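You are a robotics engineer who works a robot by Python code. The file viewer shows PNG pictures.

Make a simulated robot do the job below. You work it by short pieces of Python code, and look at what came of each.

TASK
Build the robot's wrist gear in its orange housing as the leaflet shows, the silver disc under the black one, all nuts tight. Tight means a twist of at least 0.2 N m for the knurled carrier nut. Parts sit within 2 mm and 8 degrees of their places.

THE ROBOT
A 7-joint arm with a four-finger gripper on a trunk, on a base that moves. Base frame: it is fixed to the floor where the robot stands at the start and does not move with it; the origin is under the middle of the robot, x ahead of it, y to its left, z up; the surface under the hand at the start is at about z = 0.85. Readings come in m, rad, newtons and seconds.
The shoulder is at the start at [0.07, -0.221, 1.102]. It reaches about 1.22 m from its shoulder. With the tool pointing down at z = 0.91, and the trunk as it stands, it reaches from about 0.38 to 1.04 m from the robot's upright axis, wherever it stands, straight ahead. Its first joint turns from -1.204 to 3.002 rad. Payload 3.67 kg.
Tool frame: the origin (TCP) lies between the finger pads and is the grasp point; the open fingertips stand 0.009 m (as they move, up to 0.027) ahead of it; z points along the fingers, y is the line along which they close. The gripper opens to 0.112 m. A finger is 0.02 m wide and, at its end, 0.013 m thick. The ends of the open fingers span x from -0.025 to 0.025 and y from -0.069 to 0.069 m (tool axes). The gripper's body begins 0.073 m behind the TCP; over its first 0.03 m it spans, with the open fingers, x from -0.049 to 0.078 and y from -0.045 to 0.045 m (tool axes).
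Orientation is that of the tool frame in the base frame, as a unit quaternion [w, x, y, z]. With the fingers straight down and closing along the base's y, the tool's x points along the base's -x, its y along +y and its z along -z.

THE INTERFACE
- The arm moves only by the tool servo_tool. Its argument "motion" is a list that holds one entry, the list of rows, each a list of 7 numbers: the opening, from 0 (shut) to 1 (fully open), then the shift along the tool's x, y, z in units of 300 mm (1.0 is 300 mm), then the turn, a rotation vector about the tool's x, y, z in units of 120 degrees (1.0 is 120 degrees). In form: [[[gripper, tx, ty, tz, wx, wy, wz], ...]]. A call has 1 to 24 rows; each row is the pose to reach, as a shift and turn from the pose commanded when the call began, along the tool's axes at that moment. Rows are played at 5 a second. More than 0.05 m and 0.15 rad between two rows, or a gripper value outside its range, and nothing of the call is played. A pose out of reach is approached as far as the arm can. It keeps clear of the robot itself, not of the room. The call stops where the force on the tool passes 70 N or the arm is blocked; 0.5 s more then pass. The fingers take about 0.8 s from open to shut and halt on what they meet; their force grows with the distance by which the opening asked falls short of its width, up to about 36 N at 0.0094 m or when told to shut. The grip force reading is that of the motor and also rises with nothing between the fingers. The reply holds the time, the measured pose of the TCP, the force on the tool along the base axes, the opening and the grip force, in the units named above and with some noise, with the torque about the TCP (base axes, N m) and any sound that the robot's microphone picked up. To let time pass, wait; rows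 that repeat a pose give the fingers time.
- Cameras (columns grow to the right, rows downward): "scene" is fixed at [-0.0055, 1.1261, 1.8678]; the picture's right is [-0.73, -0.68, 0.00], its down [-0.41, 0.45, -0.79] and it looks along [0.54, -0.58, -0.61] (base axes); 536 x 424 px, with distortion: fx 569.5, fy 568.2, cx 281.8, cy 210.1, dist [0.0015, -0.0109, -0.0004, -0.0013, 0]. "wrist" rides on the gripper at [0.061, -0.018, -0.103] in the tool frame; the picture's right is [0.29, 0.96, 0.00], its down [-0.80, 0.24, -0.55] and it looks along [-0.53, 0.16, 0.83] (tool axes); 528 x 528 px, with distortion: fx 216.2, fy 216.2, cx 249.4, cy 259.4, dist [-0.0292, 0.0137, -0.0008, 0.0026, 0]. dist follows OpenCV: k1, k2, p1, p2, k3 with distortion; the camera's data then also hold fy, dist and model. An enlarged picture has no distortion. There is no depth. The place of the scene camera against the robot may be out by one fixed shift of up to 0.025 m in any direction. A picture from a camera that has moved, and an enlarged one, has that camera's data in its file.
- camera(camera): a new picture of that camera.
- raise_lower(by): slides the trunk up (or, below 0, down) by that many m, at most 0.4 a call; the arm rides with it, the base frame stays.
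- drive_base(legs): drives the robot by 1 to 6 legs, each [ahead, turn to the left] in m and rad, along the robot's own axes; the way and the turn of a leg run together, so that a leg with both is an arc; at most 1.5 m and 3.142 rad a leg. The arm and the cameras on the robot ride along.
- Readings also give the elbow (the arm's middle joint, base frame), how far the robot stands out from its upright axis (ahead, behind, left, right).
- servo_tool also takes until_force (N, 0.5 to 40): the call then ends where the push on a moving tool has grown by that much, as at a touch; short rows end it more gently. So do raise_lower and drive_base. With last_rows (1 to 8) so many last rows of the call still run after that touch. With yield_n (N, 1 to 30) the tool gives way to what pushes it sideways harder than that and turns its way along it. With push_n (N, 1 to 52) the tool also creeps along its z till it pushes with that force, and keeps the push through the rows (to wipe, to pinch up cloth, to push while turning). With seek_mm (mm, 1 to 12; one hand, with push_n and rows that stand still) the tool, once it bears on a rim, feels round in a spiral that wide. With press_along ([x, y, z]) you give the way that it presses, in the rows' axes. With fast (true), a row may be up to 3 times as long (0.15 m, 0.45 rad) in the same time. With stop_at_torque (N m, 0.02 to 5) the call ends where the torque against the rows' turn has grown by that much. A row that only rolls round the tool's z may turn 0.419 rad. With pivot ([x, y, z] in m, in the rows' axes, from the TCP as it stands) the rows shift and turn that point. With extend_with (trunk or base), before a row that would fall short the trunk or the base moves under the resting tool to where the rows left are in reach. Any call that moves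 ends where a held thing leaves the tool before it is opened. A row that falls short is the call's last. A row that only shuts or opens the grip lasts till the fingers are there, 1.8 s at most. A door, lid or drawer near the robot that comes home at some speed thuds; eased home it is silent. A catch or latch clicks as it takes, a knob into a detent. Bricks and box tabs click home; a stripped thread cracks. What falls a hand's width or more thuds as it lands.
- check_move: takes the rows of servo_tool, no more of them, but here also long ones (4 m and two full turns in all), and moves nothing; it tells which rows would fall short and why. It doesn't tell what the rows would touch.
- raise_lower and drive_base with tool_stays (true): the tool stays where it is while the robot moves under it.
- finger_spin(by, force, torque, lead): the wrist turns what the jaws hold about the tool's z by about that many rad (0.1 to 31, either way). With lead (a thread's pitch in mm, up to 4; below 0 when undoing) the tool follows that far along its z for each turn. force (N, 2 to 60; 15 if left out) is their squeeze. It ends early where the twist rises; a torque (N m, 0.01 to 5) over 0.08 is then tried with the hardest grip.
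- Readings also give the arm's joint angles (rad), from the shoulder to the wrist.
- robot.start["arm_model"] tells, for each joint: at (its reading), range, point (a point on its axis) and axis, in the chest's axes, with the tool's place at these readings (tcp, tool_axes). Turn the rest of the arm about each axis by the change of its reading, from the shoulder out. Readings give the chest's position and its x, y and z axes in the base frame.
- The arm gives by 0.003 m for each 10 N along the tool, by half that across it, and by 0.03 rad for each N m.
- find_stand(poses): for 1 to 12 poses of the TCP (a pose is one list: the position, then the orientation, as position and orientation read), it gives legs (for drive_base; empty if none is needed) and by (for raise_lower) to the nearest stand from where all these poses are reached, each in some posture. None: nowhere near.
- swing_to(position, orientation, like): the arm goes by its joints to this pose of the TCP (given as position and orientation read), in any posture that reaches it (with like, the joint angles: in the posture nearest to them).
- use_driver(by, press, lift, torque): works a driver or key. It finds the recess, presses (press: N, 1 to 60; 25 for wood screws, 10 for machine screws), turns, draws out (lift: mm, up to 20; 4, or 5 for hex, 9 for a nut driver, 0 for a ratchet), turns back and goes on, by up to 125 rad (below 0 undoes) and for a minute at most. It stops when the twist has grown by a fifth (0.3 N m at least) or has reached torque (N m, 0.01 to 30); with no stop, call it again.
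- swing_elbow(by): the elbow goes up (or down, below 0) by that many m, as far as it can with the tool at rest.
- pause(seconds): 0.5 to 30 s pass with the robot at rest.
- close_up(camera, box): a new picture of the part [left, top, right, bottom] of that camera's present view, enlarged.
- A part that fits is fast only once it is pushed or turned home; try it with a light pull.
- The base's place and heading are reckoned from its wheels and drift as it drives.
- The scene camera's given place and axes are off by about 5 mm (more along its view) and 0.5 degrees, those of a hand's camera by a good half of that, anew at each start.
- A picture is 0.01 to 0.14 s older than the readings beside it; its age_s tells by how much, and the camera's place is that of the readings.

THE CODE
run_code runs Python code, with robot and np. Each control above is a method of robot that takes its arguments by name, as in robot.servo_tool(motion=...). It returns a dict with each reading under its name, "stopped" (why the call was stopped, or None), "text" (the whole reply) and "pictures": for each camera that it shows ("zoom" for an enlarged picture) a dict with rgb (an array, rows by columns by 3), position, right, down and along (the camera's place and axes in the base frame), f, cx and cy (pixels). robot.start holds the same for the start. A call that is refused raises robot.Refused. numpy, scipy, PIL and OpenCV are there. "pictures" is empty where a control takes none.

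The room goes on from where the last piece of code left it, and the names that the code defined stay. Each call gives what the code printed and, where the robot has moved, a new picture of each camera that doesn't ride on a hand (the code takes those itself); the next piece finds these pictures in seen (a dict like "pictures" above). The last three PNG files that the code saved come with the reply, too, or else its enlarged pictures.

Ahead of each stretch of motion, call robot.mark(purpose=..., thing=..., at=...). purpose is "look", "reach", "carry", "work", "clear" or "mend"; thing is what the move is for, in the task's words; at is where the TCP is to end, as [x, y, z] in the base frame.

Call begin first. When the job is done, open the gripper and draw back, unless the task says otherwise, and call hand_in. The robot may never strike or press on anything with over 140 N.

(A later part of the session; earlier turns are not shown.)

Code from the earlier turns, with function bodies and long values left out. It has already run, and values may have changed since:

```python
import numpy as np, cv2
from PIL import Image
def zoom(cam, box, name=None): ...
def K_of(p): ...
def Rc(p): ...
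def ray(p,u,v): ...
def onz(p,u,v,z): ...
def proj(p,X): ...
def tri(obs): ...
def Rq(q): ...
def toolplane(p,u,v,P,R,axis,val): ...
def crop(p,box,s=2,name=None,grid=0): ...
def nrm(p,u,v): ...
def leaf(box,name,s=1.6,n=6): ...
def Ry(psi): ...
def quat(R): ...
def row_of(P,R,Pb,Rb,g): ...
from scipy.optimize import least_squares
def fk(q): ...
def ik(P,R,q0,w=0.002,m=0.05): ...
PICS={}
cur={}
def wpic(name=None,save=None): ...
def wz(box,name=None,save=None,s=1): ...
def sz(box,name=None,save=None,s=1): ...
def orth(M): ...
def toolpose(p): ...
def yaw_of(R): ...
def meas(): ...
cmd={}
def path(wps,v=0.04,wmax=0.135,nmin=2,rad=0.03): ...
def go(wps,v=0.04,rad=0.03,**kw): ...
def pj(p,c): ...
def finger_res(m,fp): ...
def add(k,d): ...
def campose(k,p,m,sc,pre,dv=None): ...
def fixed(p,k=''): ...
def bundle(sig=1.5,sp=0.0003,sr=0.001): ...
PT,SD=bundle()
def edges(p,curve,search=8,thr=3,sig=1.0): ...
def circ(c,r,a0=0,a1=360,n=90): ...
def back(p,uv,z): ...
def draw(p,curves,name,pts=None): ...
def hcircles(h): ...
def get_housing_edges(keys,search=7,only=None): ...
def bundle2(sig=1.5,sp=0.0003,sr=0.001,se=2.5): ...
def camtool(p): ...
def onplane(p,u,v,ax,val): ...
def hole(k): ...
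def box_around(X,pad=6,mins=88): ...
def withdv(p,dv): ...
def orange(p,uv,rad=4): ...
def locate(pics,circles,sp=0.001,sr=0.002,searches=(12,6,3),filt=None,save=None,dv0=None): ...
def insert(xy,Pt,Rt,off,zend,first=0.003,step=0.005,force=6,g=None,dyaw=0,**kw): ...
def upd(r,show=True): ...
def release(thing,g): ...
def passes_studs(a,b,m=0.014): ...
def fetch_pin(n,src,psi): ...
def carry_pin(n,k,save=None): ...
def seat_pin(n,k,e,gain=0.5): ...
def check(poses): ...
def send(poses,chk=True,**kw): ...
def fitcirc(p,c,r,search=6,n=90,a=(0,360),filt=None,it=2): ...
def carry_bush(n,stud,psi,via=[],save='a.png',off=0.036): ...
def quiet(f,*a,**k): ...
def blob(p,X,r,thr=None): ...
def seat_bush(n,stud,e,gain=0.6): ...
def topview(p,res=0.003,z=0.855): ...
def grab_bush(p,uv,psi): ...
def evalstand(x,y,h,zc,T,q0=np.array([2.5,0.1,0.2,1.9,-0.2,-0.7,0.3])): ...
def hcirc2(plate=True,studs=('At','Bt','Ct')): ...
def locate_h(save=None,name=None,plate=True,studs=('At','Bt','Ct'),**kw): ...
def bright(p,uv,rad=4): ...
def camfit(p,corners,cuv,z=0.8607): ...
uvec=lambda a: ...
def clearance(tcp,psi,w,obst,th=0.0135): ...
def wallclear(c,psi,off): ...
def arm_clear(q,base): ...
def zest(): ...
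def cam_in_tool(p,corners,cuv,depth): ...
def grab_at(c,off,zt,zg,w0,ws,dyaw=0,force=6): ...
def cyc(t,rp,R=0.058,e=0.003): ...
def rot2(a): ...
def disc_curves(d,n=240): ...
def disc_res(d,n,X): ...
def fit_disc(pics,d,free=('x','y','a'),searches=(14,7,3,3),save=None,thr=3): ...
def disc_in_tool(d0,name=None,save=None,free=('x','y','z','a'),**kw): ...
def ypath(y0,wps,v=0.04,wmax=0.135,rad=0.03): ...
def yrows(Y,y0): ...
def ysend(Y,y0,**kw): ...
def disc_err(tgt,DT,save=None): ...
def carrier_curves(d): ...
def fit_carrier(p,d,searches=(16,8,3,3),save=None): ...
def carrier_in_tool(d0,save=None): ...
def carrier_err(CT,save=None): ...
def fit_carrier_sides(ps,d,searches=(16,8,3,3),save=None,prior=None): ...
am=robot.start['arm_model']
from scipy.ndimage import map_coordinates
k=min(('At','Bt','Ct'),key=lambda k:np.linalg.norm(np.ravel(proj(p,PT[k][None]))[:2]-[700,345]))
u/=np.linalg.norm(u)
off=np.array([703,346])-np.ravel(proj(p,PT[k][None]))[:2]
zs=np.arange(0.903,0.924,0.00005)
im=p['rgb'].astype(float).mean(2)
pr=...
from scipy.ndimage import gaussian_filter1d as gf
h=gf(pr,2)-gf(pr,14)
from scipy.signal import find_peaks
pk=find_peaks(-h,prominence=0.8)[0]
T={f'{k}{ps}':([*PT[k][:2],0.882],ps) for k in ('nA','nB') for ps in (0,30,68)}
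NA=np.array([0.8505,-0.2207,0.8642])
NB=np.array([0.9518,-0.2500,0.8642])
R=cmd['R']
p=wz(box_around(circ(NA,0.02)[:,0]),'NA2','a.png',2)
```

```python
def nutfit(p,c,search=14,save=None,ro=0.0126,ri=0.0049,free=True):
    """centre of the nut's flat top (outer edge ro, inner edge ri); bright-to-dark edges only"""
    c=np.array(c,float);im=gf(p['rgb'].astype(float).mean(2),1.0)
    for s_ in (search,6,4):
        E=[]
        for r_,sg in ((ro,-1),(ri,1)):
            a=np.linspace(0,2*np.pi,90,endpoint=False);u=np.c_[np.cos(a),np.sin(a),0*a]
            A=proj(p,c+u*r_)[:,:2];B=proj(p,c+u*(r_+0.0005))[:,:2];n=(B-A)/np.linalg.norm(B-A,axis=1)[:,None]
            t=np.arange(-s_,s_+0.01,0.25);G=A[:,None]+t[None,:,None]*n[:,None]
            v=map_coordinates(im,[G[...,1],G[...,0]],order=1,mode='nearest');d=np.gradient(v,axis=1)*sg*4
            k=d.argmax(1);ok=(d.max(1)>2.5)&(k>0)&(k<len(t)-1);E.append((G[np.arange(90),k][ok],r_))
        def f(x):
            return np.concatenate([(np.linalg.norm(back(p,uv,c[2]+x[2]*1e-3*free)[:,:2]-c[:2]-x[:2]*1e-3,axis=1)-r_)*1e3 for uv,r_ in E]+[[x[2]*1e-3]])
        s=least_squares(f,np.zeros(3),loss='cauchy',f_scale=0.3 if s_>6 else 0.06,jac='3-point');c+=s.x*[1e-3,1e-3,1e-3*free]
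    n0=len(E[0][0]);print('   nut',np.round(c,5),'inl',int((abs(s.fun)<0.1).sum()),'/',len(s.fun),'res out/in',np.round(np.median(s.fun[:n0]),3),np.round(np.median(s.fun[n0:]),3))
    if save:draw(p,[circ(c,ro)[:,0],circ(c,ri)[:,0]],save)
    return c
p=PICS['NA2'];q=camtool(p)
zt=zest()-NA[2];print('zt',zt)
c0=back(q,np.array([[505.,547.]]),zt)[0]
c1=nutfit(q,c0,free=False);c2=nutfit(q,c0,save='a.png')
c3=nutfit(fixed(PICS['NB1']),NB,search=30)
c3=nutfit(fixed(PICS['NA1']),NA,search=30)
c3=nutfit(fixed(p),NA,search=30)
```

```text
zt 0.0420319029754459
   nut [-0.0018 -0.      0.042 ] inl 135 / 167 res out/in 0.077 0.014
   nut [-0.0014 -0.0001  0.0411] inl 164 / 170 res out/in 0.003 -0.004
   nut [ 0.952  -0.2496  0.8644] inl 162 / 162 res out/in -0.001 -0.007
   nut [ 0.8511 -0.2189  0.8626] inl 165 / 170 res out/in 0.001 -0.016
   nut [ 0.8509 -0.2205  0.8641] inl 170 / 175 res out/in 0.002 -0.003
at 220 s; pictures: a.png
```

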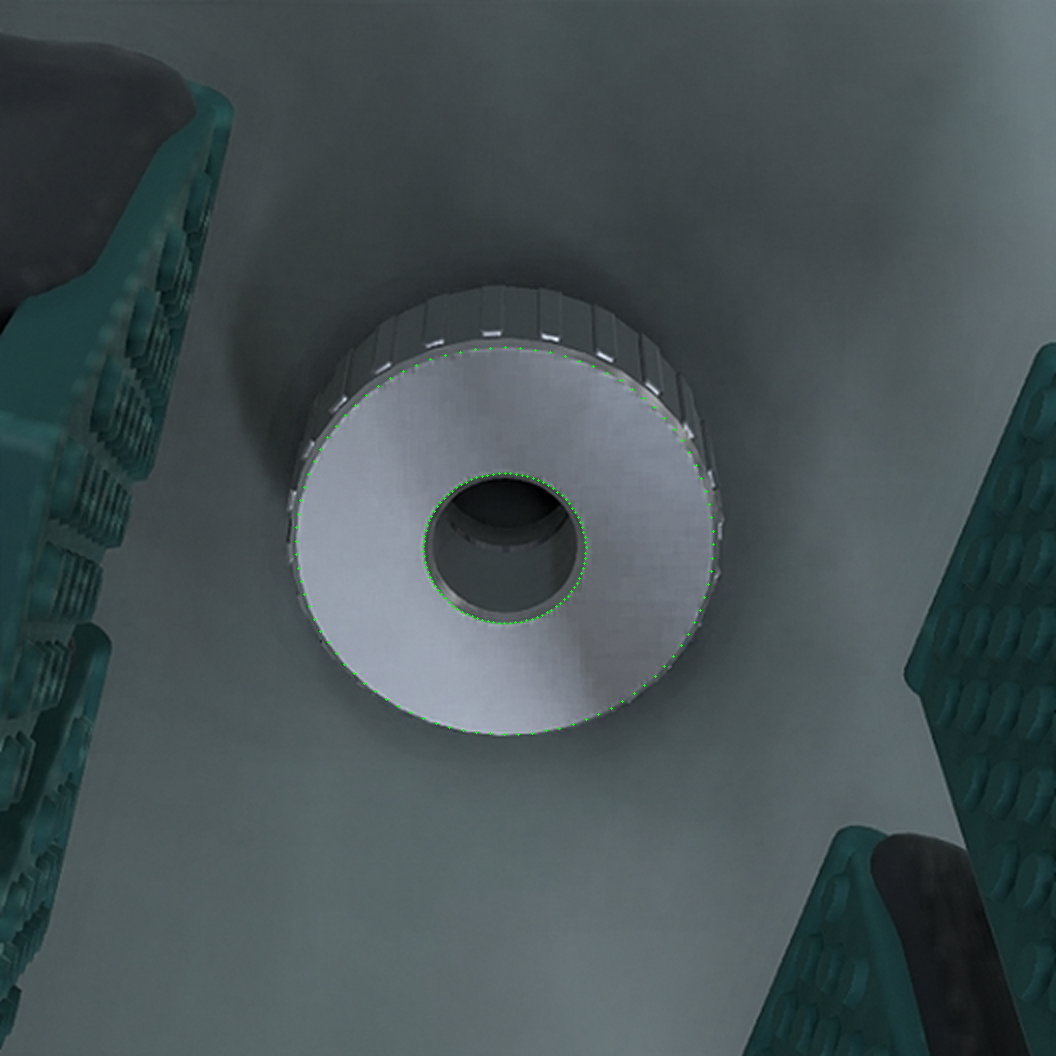

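```python
c=(c1+c2)/2
t,R=grab_at(c,(0,0),c[2],0.0168,0.036,None)
cN=nutfit(camtool(wz([190,150,310,270],None,None,2)),[0,0,0.0168],search=24,save='a.png')
```

```text
shift mm [0.601 1.292 0.   ]
t=221.5 P=[ 0.8499 -0.2189  0.8798] F=[-0.2, -0.5, -0.6] T=[-0.01, 0.0, 0.01] w=0.0361 ff=0.1 stop=
   meas [ 0.8506 -0.2194  0.8797] yaw 68.71 tilt [-0.0052 -0.0061] | cmd [ 0.8511 -0.2194  0.8802] q [2.59, 1.007, -0.284, 1.962, -1.3, -0.606, -0.349]
   nut [ 0.0012 -0.0002  0.0163] inl 145 / 173 res out/in 0.006 -0.018
at 222 s; pictures: scene, a.png
```

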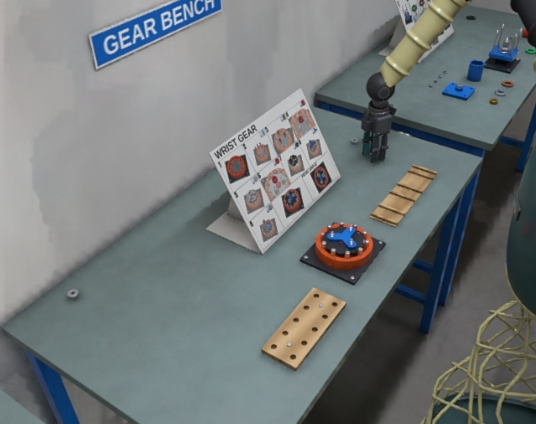

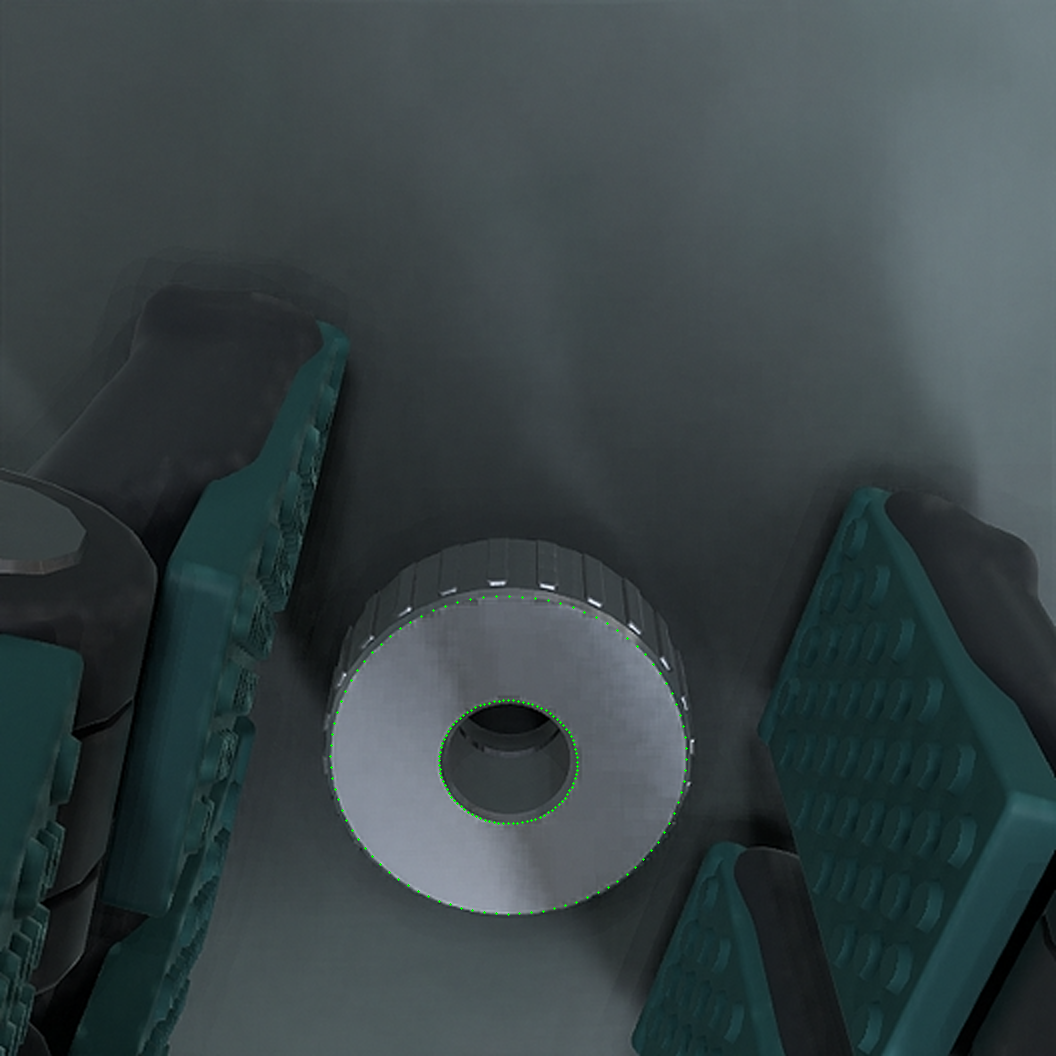

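```python
t=cmd['P']+cmd['R']@np.array([0.0009,-0.0002,0]);R=cmd['R']
r=send([(t,R,g) for g in (0.032,0.028,0.0245,0.021,0.0165)])
cN=nutfit(camtool(wz([190,170,310,290],None,None,2)),[0,0,0.0165],search=20,save='a.png')
```

```text
t=223.4 P=[ 0.8498 -0.2205  0.8816] F=[-0.1, -0.9, 0.2] T=[-0.01, 0.0, 0.0] w=0.0227 ff=18.8 stop=
    ['mean force: [-0.16, -0.04, 0.18]']
   meas [ 0.8511 -0.2205  0.8809] yaw 68.69 tilt [-0.0049 -0.0034] | cmd [ 0.851  -0.2203  0.8802] q [2.597, 1.011, -0.29, 1.96, -1.293, -0.609, -0.36]
   nut [-0.0003  0.0001  0.0166] inl 112 / 149 res out/in 0.008 -0.029
at 223 s; pictures: scene, a.png
```

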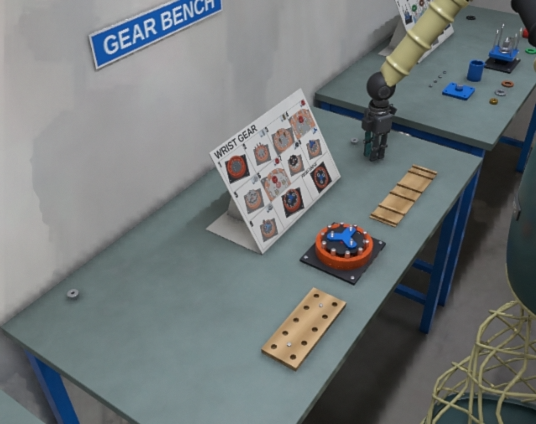

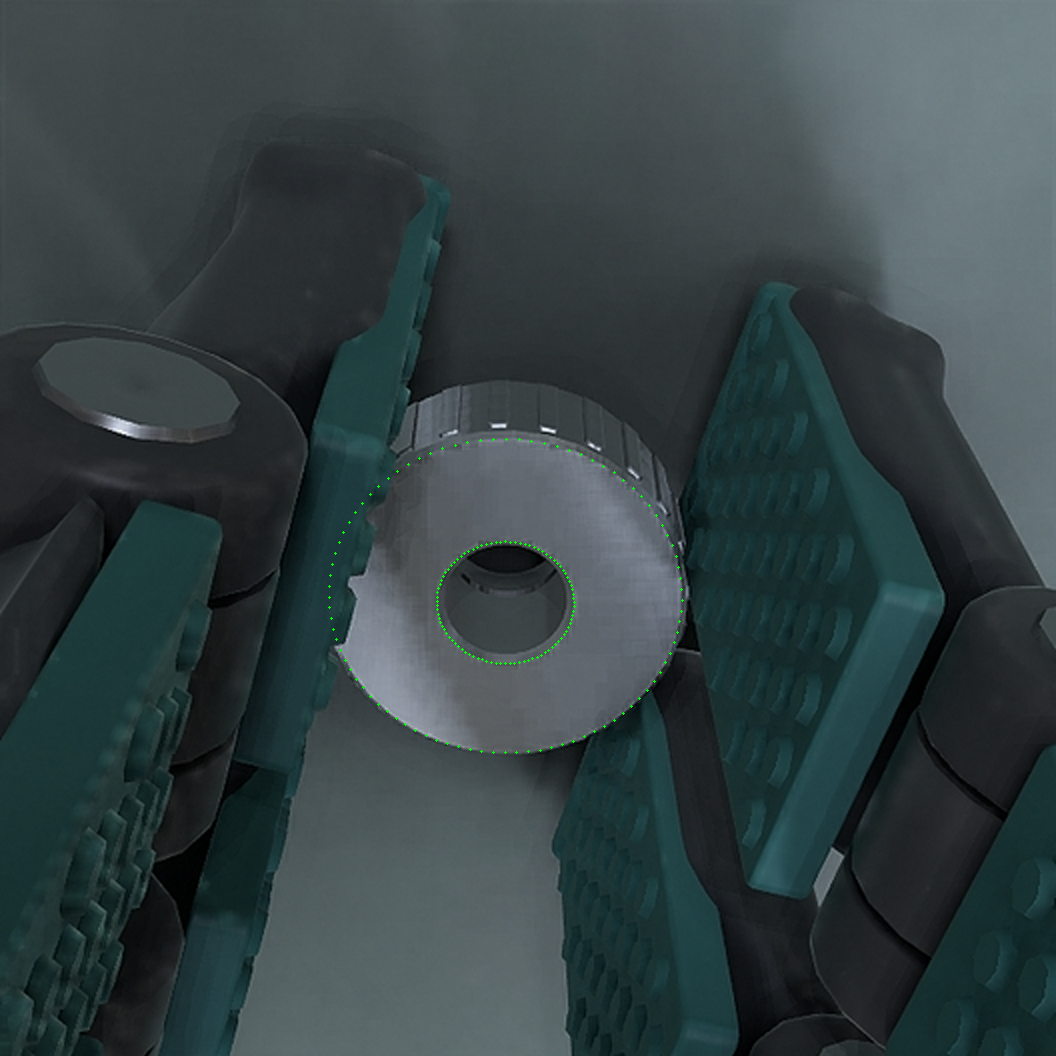

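```python
R=cmd['R'];g=cmd['g'];S=PT['Bt']
robot.mark(purpose='carry',thing='knurled carrier nut',at=[float(S[0]),float(S[1]),0.952])
r=go([(np.r_[cmd['P'][:2],0.985],R,g),(np.r_[S[:2],0.985],R,g),(np.r_[S[:2],0.9575],R,g)],v=0.04,rad=0.04)
def nut_err(S,cN,studs=(),save=None,save2=None,searches=(14,6,3)):
    Pt,Rt,dv=locate_h(save,'HN',plate=False,studs=studs,searches=searches)
    cN=nutfit(camtool(wz([190,170,310,290],None,None,2)),cN,search=12,save=save2)
    b=Pt+Rt@(cN+[0,0,0.013]);print('   nut bottom - stud top mm',(b-S)*1e3,'true-cmd',(Pt-cmd['P'])*1e3)
    return cN,b-S,Pt,Rt,dv
cN,e,Pt,Rt,dv=nut_err(S,cN,save='a.png',save2='b.png')
sz([311,205,379,276],None,'c.png',2);
```

```text
t=227.7 P=[0.648  0.1772 0.9584] F=[0.0, 0.2, -0.3] T=[-0.01, 0.01, 0.01] w=0.0227 ff=18.9 stop=
   meas [0.6485 0.1793 0.9581] yaw 68.68 tilt [-0.0057 -0.0015] | cmd [0.6494 0.1778 0.9575] q [2.393, 0.147, 0.216, 2.288, -1.093, -0.288, 0.456]
   locate: inliers 143 / 145 dv [ 0.57 -1.53  0.11 -0.54 -0.39 -0.04] P [0.6491 0.1777 0.9582] yaw 68.68 tilt [-0.0053 -0.0021]
   nut [-0.0007  0.0001  0.0172] inl 101 / 148 res out/in 0.004 -0.02
   nut bottom - stud top mm [-0.3453  0.5502  4.5221] true-cmd [-0.2867 -0.0716  0.689 ]
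at 228 s; pictures: scene, a.png, b.png, c.png
```

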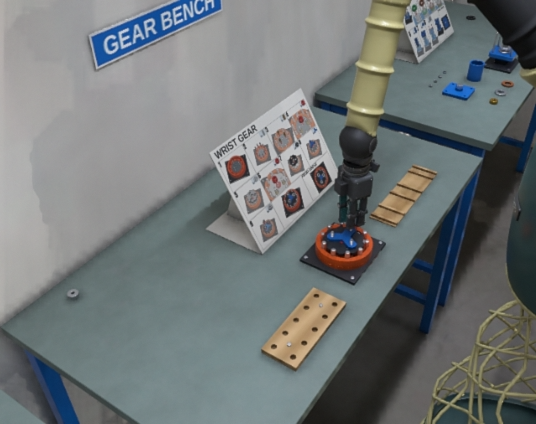

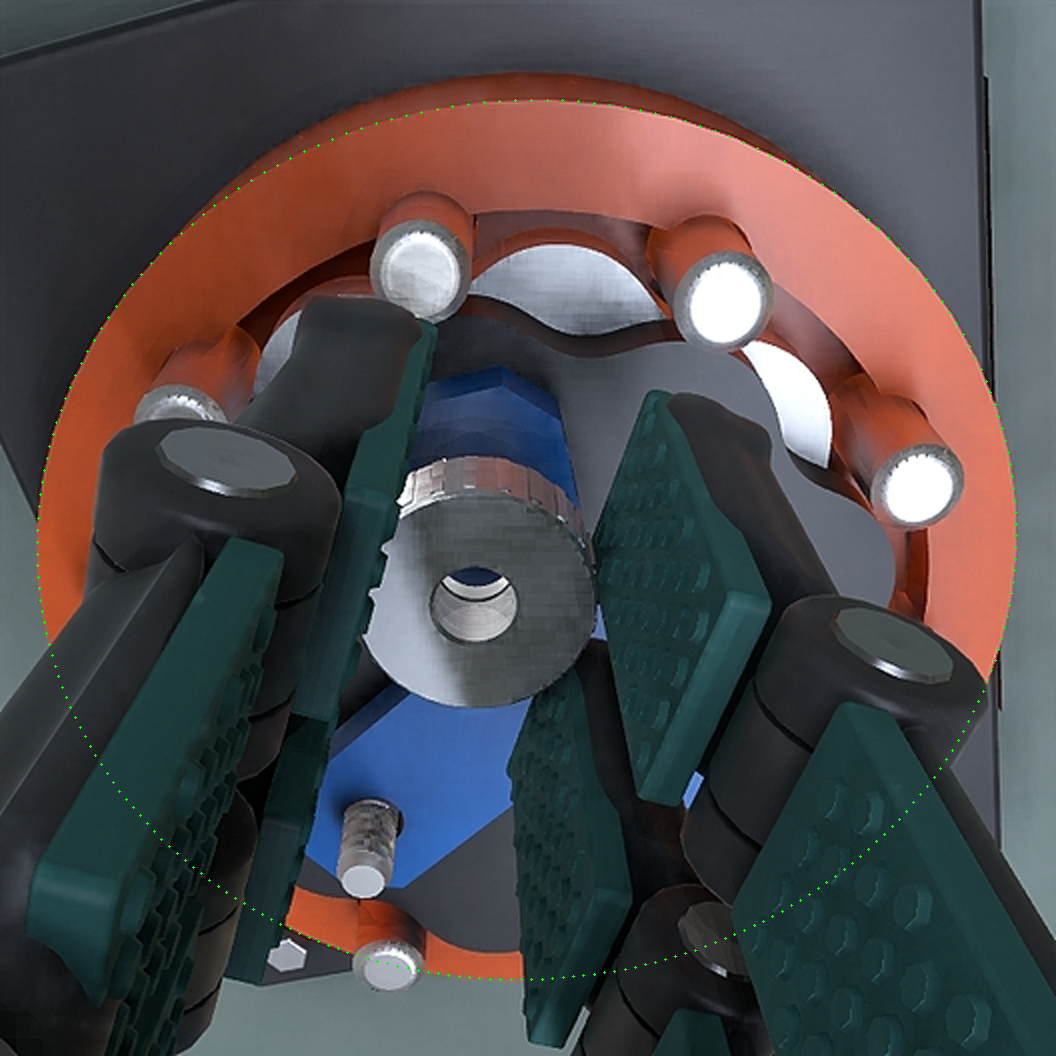

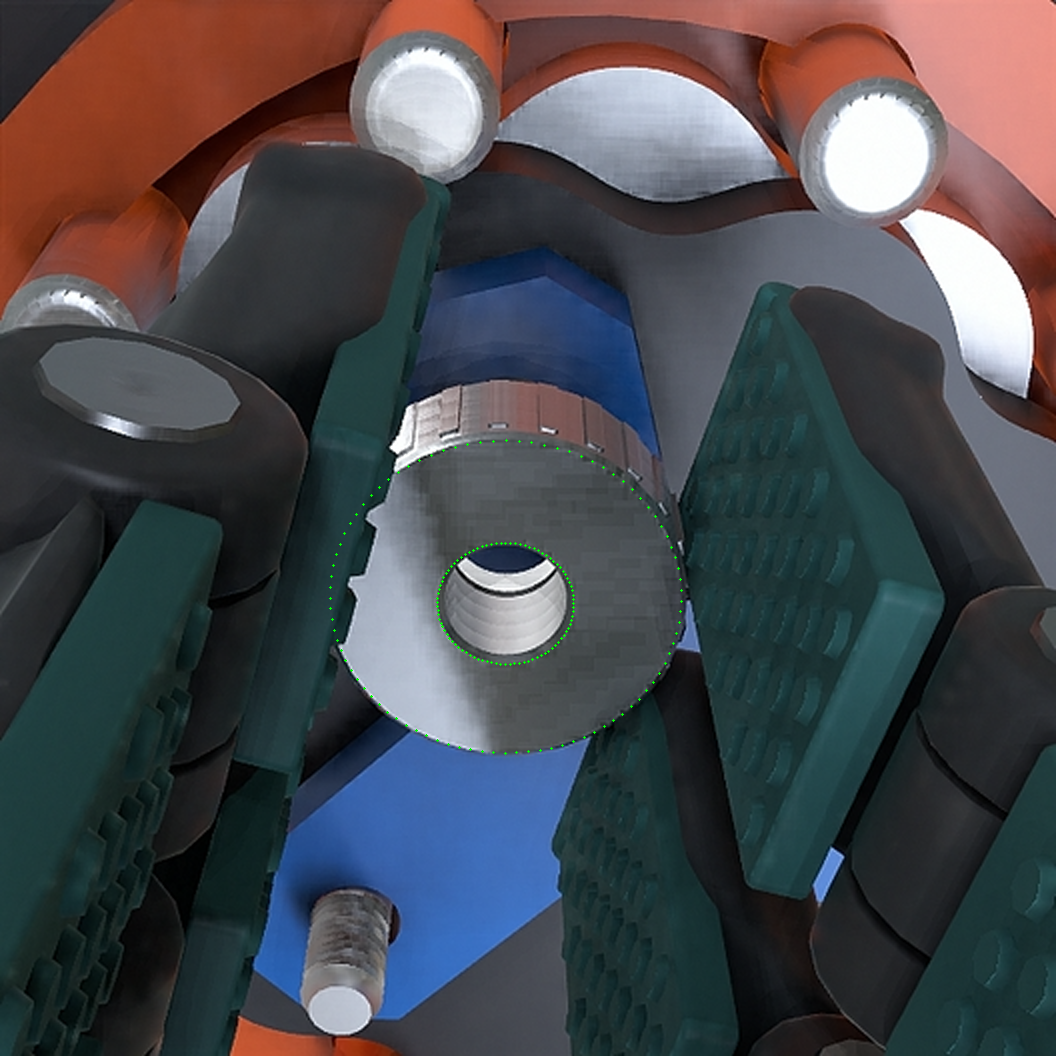

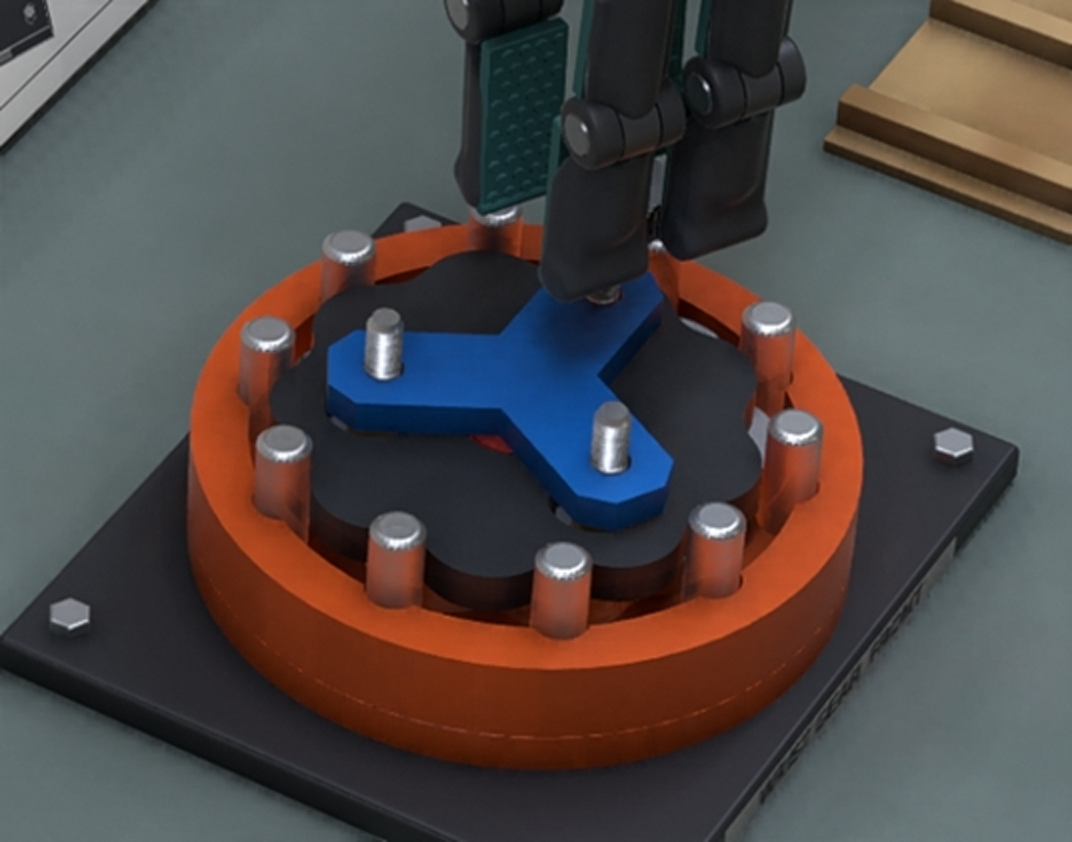

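```python
cN=np.array([-0.0004,0.0001,0.0168]);b=Pt+Rt@(cN+[0,0,0.013]);e=b-S;print(e*1e3)
t=cmd['P'].copy();t[:2]-=e[:2];z0=t[2]-e[2]
R=cmd['R'];g=cmd['g']
r=send([(np.r_[t[:2],z0+dz],R,g) for dz in np.r_[0.003,0.0015,0.0003,np.arange(-0.0007,-0.008,-0.001)]],until_force=4)
cN2,e,Pt,Rt,dv=nut_err(S,cN,save2='b.png')
```

```text
[-0.3936  0.2756  4.8884]
t=230.4 P=[0.6477 0.1771 0.9449] F=[-0.7, -0.3, -0.4] T=[0.01, 0.02, 0.0] w=0.0227 ff=19.5 stop=
   meas [0.6501 0.1773 0.9462] yaw 68.79 tilt [-0.0054 -0.0025] | cmd [0.6498 0.1775 0.9449] q [2.37, 0.12, 0.199, 2.281, -1.103, -0.253, 0.471]
   locate: inliers 144 / 147 dv [-0.26 -0.03 -0.27 -0.32 -0.22  0.03] P [0.6498 0.1772 0.946 ] yaw 68.79 tilt [-0.0051 -0.0028]
   nut [-0.0005  0.0002  0.0166] inl 89 / 151 res out/in -0.022 -0.0
   nut bottom - stud top mm [ 0.1998 -0.1189 -7.1665] true-cmd [ 0.0046 -0.2875  1.0412]
at 230 s; pictures: scene, b.png
```

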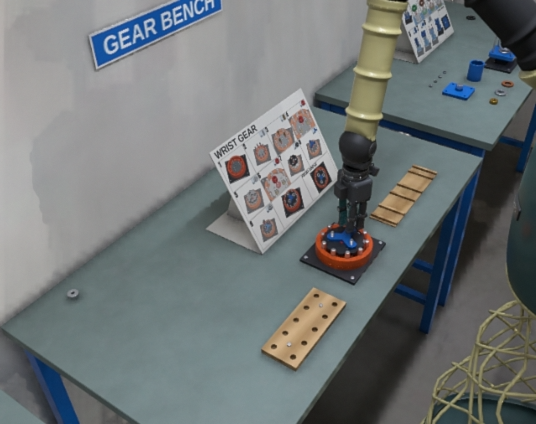

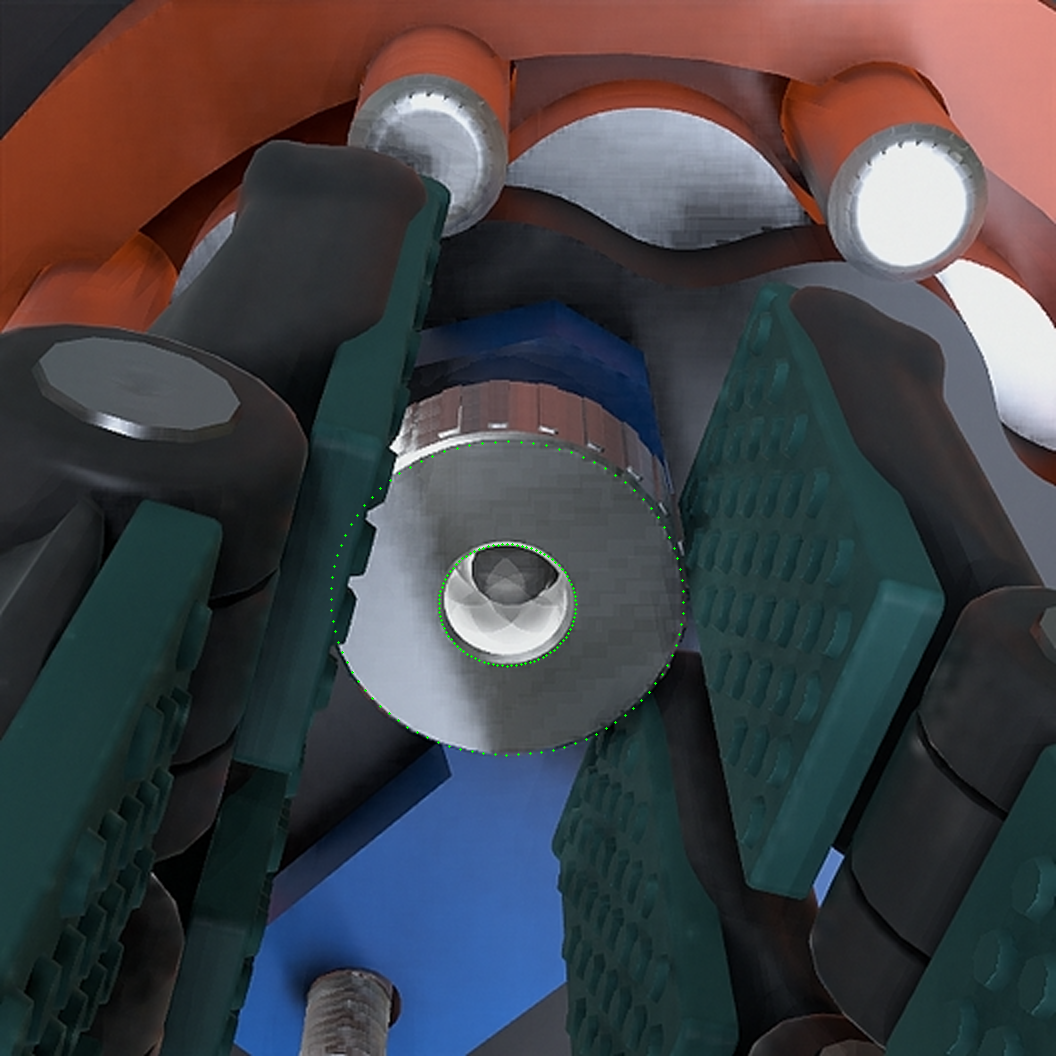

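```python
t=cmd['P'].copy()
r=send([(t+[0,0,-dz],R,g) for dz in np.arange(0.001,0.0075,0.001)],until_force=4)
cN2,e,Pt,Rt,dv=nut_err(S,cN,save2='b.png')
```

```text
t=231.0 P=[0.6474 0.1774 0.9445] F=[-0.8, 0.3, -2.0] T=[0.01, -0.02, 0.09] w=0.0227 ff=19.3 stop=stopped in row 1: the force on the tool changed by as much as was asked; the commanded pos
   meas [0.6498 0.1775 0.9459] yaw 68.84 tilt [-0.0056 -0.0021] | cmd [0.6498 0.1775 0.9449] q [2.37, 0.119, 0.199, 2.281, -1.103, -0.251, 0.471]
   locate: inliers 144 / 148 dv [-0.28 -0.11 -0.43  0.03 -0.16  0.04] P [0.6495 0.1774 0.9455] yaw 68.85 tilt [-0.0055 -0.0021]
   nut [-0.0013  0.0003  0.0184] inl 85 / 139 res out/in 0.013 -0.027
   nut bottom - stud top mm [ 0.0725  0.8374 -9.3987] true-cmd [-0.2957 -0.1166  0.6016]
at 231 s; pictures: scene, b.png
```

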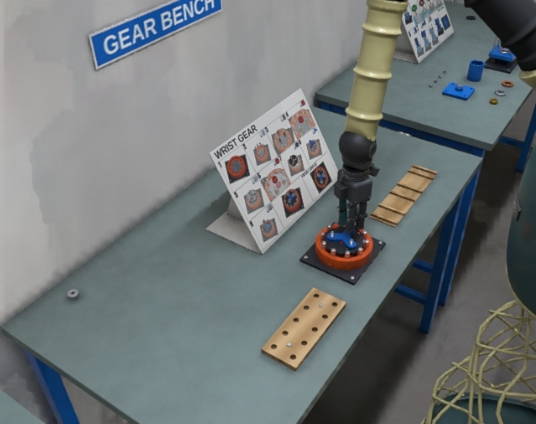

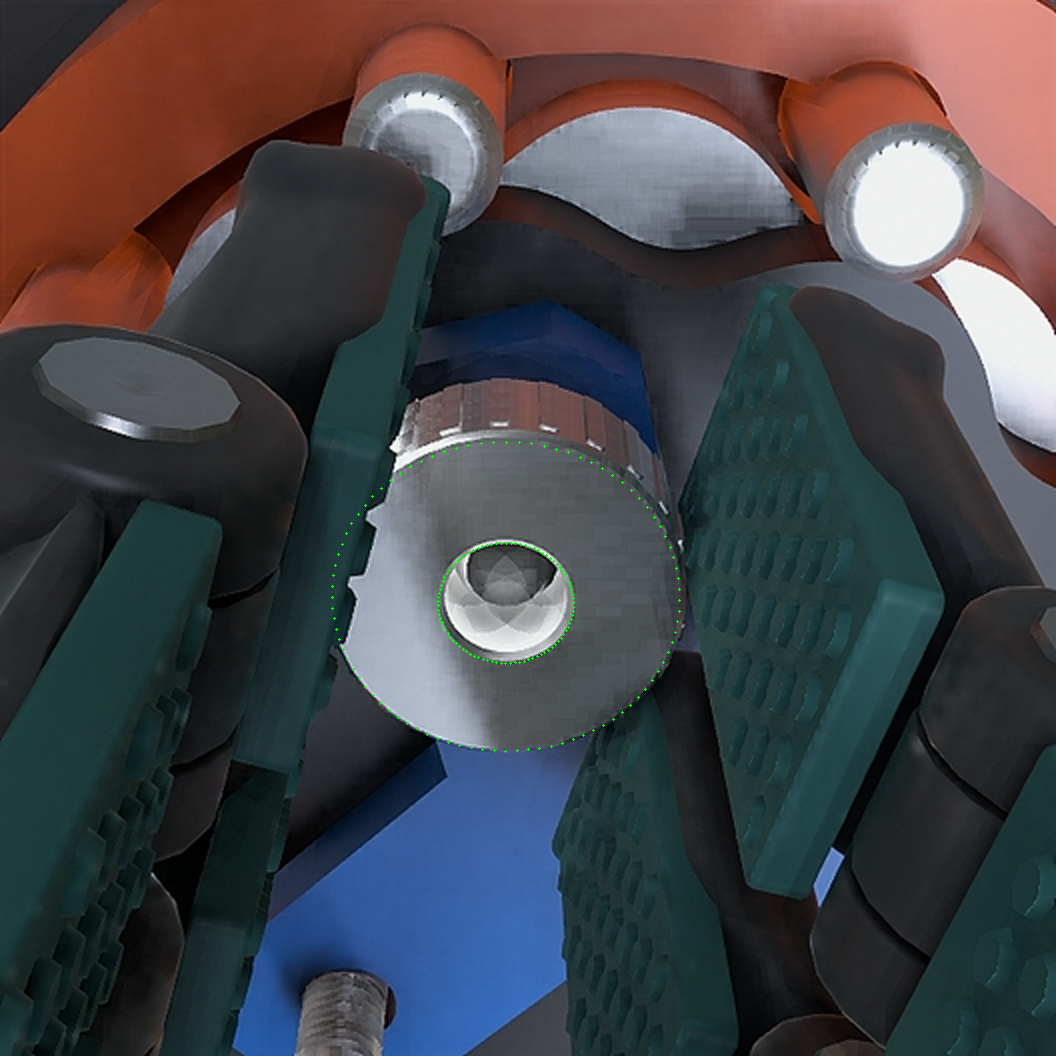

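```python
robot.mark(purpose='work',thing='knurled carrier nut',at=[float(S[0]),float(S[1]),0.939])
def spin(by,torque=0.35,force=15):
    r=upd(robot.finger_spin(by=by,force=force,torque=torque,lead=1.25));cur['mP'],cur['mR']=meas()
    print(r['stopped']);print('   meas',cur['mP'],'yaw %.2f'%yaw_of(cur['mR']),'tilt',cur['mR'][:2,2],'q',r['joint angles'])
    return r
r=spin(14)
print(r['text'])
Pt,Rt,dv=locate_h('a.png','HN',plate=False,studs=(),searches=(14,6,3))
sz([311,205,379,276],None,'c.png',2);wz([190,170,310,290],'NZ','b.png',2);
```

```text
t=280.2 P=[0.6484 0.1783 0.9406] F=[-0.3, 1.3, 0.3] T=[0.03, -0.01, 0.01] w=0.0347 ff=0.1 stop=
    ['mean force: [-0.27, -0.02, 0.15]', 'fingers rolled: 13.998', 'strokes: 6']
None
   meas [0.6494 0.1778 0.9402] yaw -13.15 tilt [-0.0101 -0.008 ] q [2.384, -0.033, 0.112, 2.274, -0.419, -0.136, 1.267]
time_s: 280.2
position: [0.6484, 0.1783, 0.9406]
orientation: [-0.004, 0.114, 0.993, -0.005]
wrist_force: [-0.3, 1.3, 0.3]
mean force: [-0.27, -0.02, 0.15]
wrist_torque: [0.03, -0.01, 0.01]
gripper_width: 0.0347
finger_force: 0.1
joint angles: [2.384, -0.033, 0.112, 2.274, -0.419, -0.136, 1.267]
elbow: [0.5911, 0.1053, 1.6343]
trunk travel left (down, up): [-0.731, 0.109]
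robot x, y, heading: [0.1004, 0.0575, 0.52]
stands out: [0.603, 0.28, 0.3, 0.3]
chest position: [0.101, 0.0562, 1.2829]
chest axes: [[0.8688, 0.4952, -0.0002], [-0.4952, 0.8688, 0.0003], [0.0003, -0.0001, 1.0]]
fingers rolled: 13.998
strokes: 6
   locate: inliers 158 / 163 dv [ 0.23 -0.02  1.24 -1.13 -0.92 -0.03] P [0.6497 0.1778 0.9415] yaw -13.16 tilt [-0.0092 -0.0092]
at 280 s; pictures: scene, a.png, c.png, b.png
```

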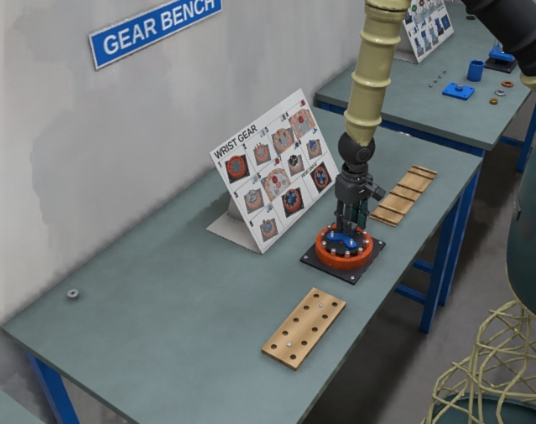

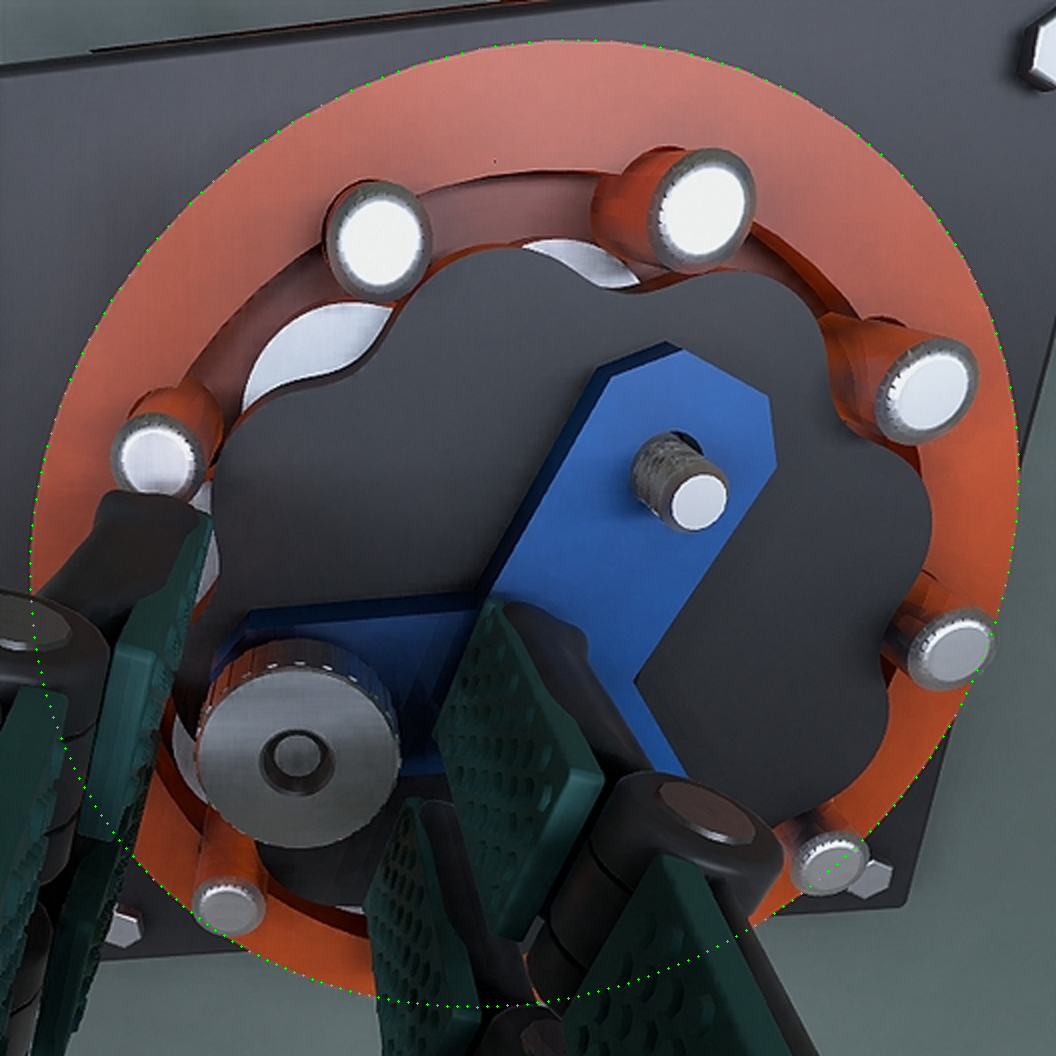

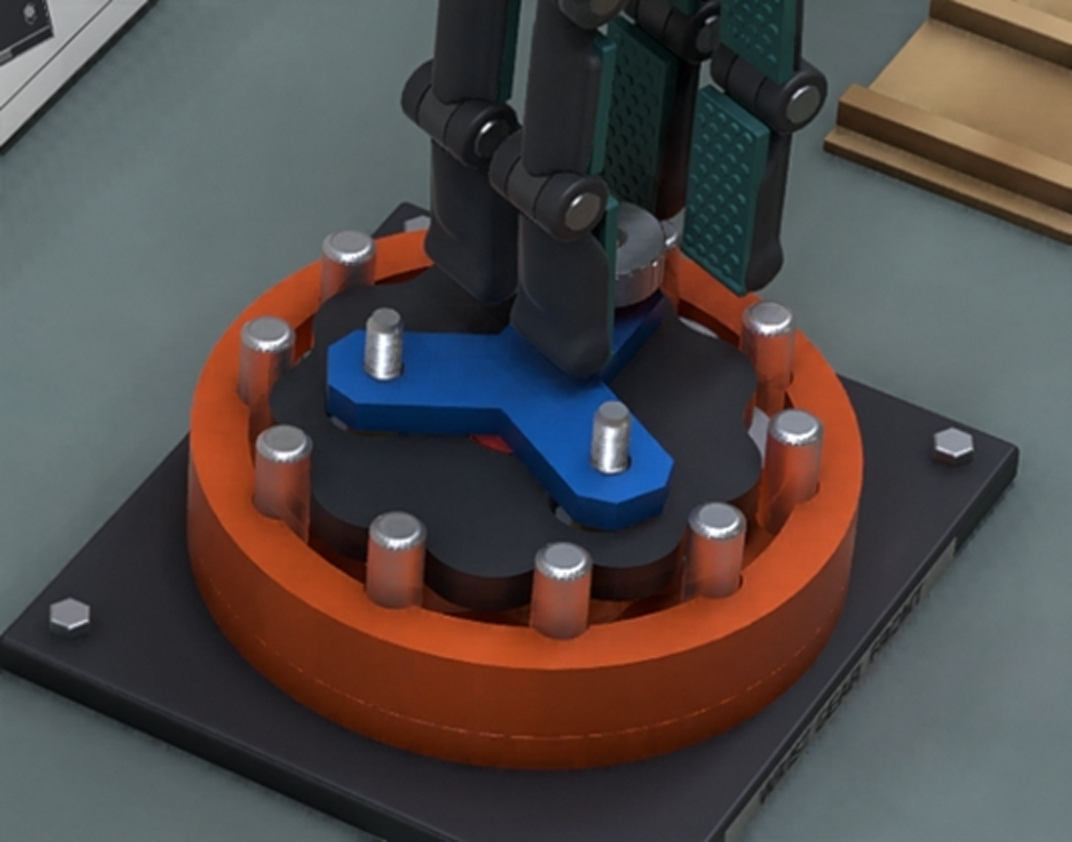

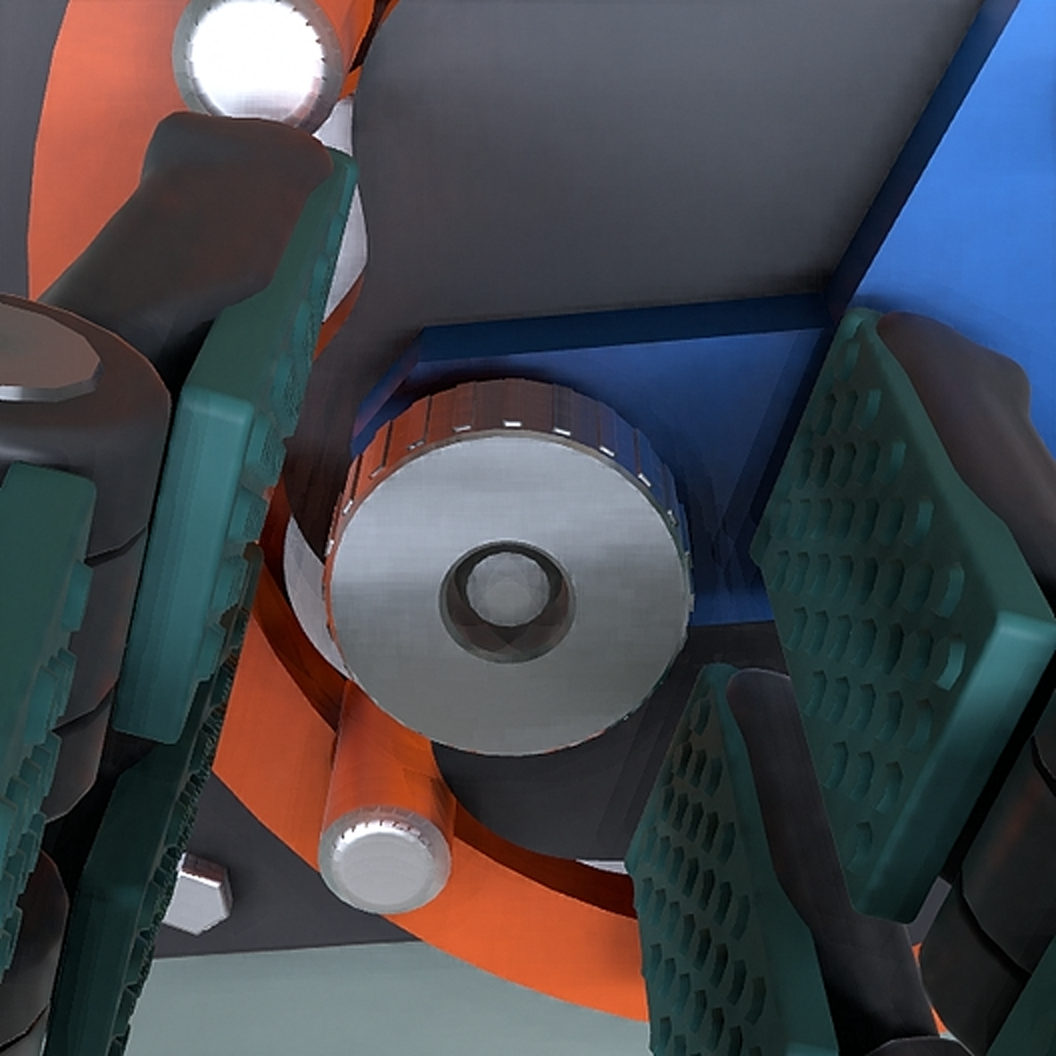

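```python
def nut_h(p,S,z0=0.9255,save=None):
    c=nutfit(p,[S[0],S[1],z0],search=14,save=save)
    # height from the sight line through the centre and the stud's axis
    d=c-p['position'];u=(S[:2]-p['position'][:2])@d[:2]/(d[:2]@d[:2]);X=p['position']+u*d
    print('   nut top by size %.4f, by axis %.4f, off axis %.2f mm'%(c[2],X[2],np.linalg.norm(X[:2]-S[:2])*1e3));return X[2]
zN=nut_h(withdv(PICS['NZ'],dv),S,save='a.png')
print(Pt[2]-zN)
```

```text
nut [0.6495 0.1777 0.9255] inl 146 / 175 res out/in 0.009 -0.012
   nut top by size 0.9255, by axis 0.9256, off axis 0.07 mm
0.015865476576175763
at 280 s; pictures: a.png
```

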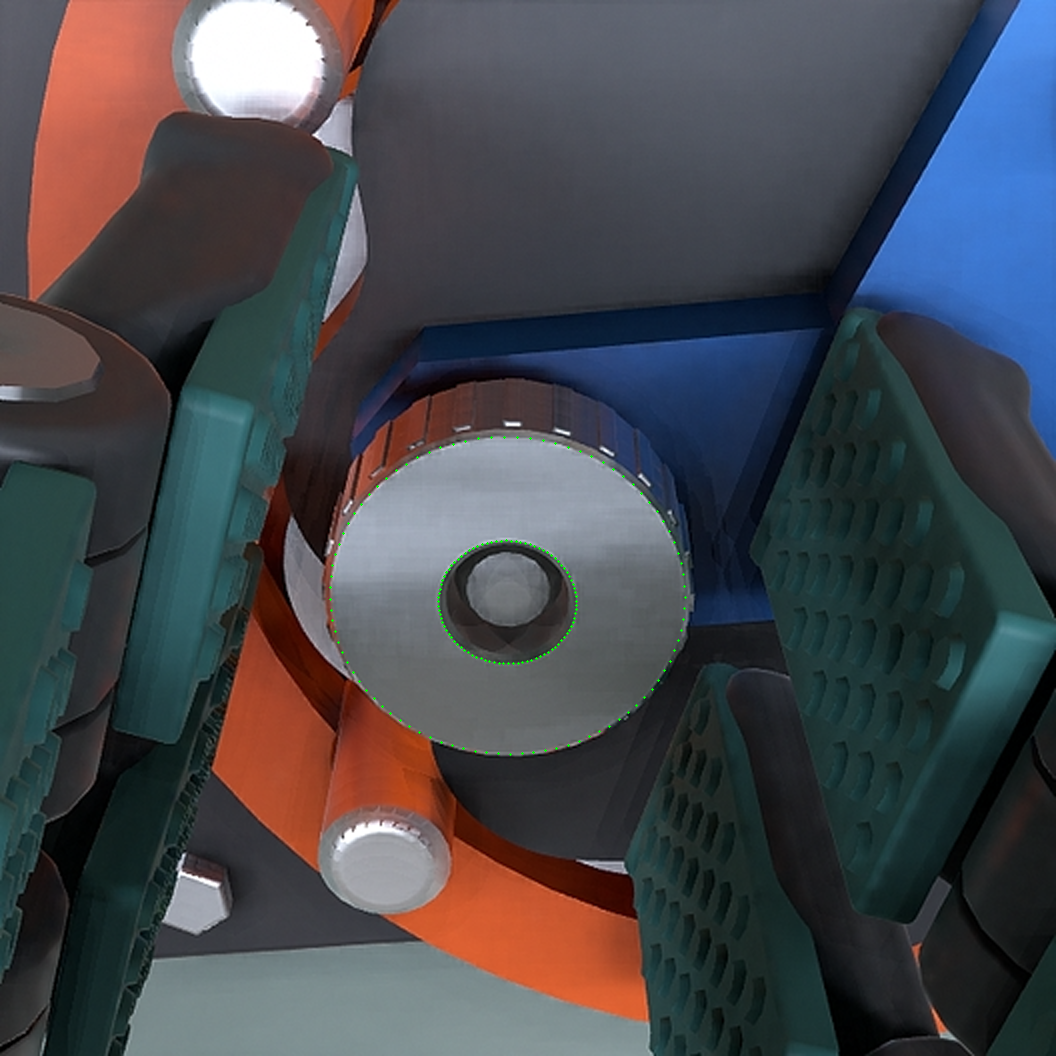

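```python
def spin(by,torque=0.35,force=15,lead=1.25):
    r=upd(robot.finger_spin(by=by,force=force,torque=torque,lead=lead));cur['mP'],cur['mR']=meas()
    print('STOP:',r['stopped']);print('   meas',cur['mP'],'yaw %.2f'%yaw_of(cur['mR']),'tilt',cur['mR'][:2,2],'q',r['joint angles'])
    return r
r=spin(22,lead=1.1)
print(r['text'])
Pt,Rt,dv=locate_h(None,'HN',plate=False,studs=(),searches=(14,6,3))
sz([311,205,379,276],None,'c.png',2);wz([190,170,310,290],'NZ',None,2)
zN=nut_h(withdv(PICS['NZ'],dv),S,0.9225,save='a.png');print(Pt[2]-zN)
```

```text
t=326.6 P=[0.6483 0.1781 0.9388] F=[0.2, -0.5, 0.6] T=[-0.01, -0.04, 0.0] w=0.0338 ff=0.0 stop=the twist at the wrist rose to the torque asked for
    ['mean force: [-0.08, 0.12, 0.07]', 'fingers rolled: 11.275', 'strokes: 6', 'stopped: the twist at the wrist rose to the torque asked for']
STOP: the twist at the wrist rose to the torque asked for
   meas [0.6498 0.1788 0.9381] yaw -79.70 tilt [-0.0162 -0.011 ] q [2.381, -0.08, 0.086, 2.269, 0.0, -0.126, 2.025]
time_s: 326.6
position: [0.6483, 0.1781, 0.9388]
orientation: [-0.003, 0.64, 0.768, -0.009]
wrist_force: [0.2, -0.5, 0.6]
mean force: [-0.08, 0.12, 0.07]
wrist_torque: [-0.01, -0.04, 0.0]
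gripper_width: 0.0338
finger_force: 0.0
joint angles: [2.381, -0.08, 0.086, 2.269, 0.0, -0.126, 2.025]
elbow: [0.579, 0.1271, 1.6347]
trunk travel left (down, up): [-0.732, 0.108]
robot x, y, heading: [0.1004, 0.0575, 0.52]
stands out: [0.593, 0.28, 0.3, 0.3]
chest position: [0.1005, 0.0565, 1.2843]
chest axes: [[0.8688, 0.4952, -0.0002], [-0.4952, 0.8688, 0.0002], [0.0002, -0.0001, 1.0]]
fingers rolled: 11.275
strokes: 6
stopped: the twist at the wrist rose to the torque asked for
   locate: inliers 168 / 170 dv [ 0.11 -0.53  0.91 -0.39 -0.6  -0.  ] P [0.6499 0.1783 0.939 ] yaw -79.70 tilt [-0.0156 -0.0113]
   nut [0.6495 0.1776 0.9232] inl 180 / 181 res out/in 0.001 -0.018
   nut top by size 0.9232, by axis 0.9236, off axis 0.04 mm
0.015397747181962407
at 327 s; pictures: scene, c.png, a.png
```

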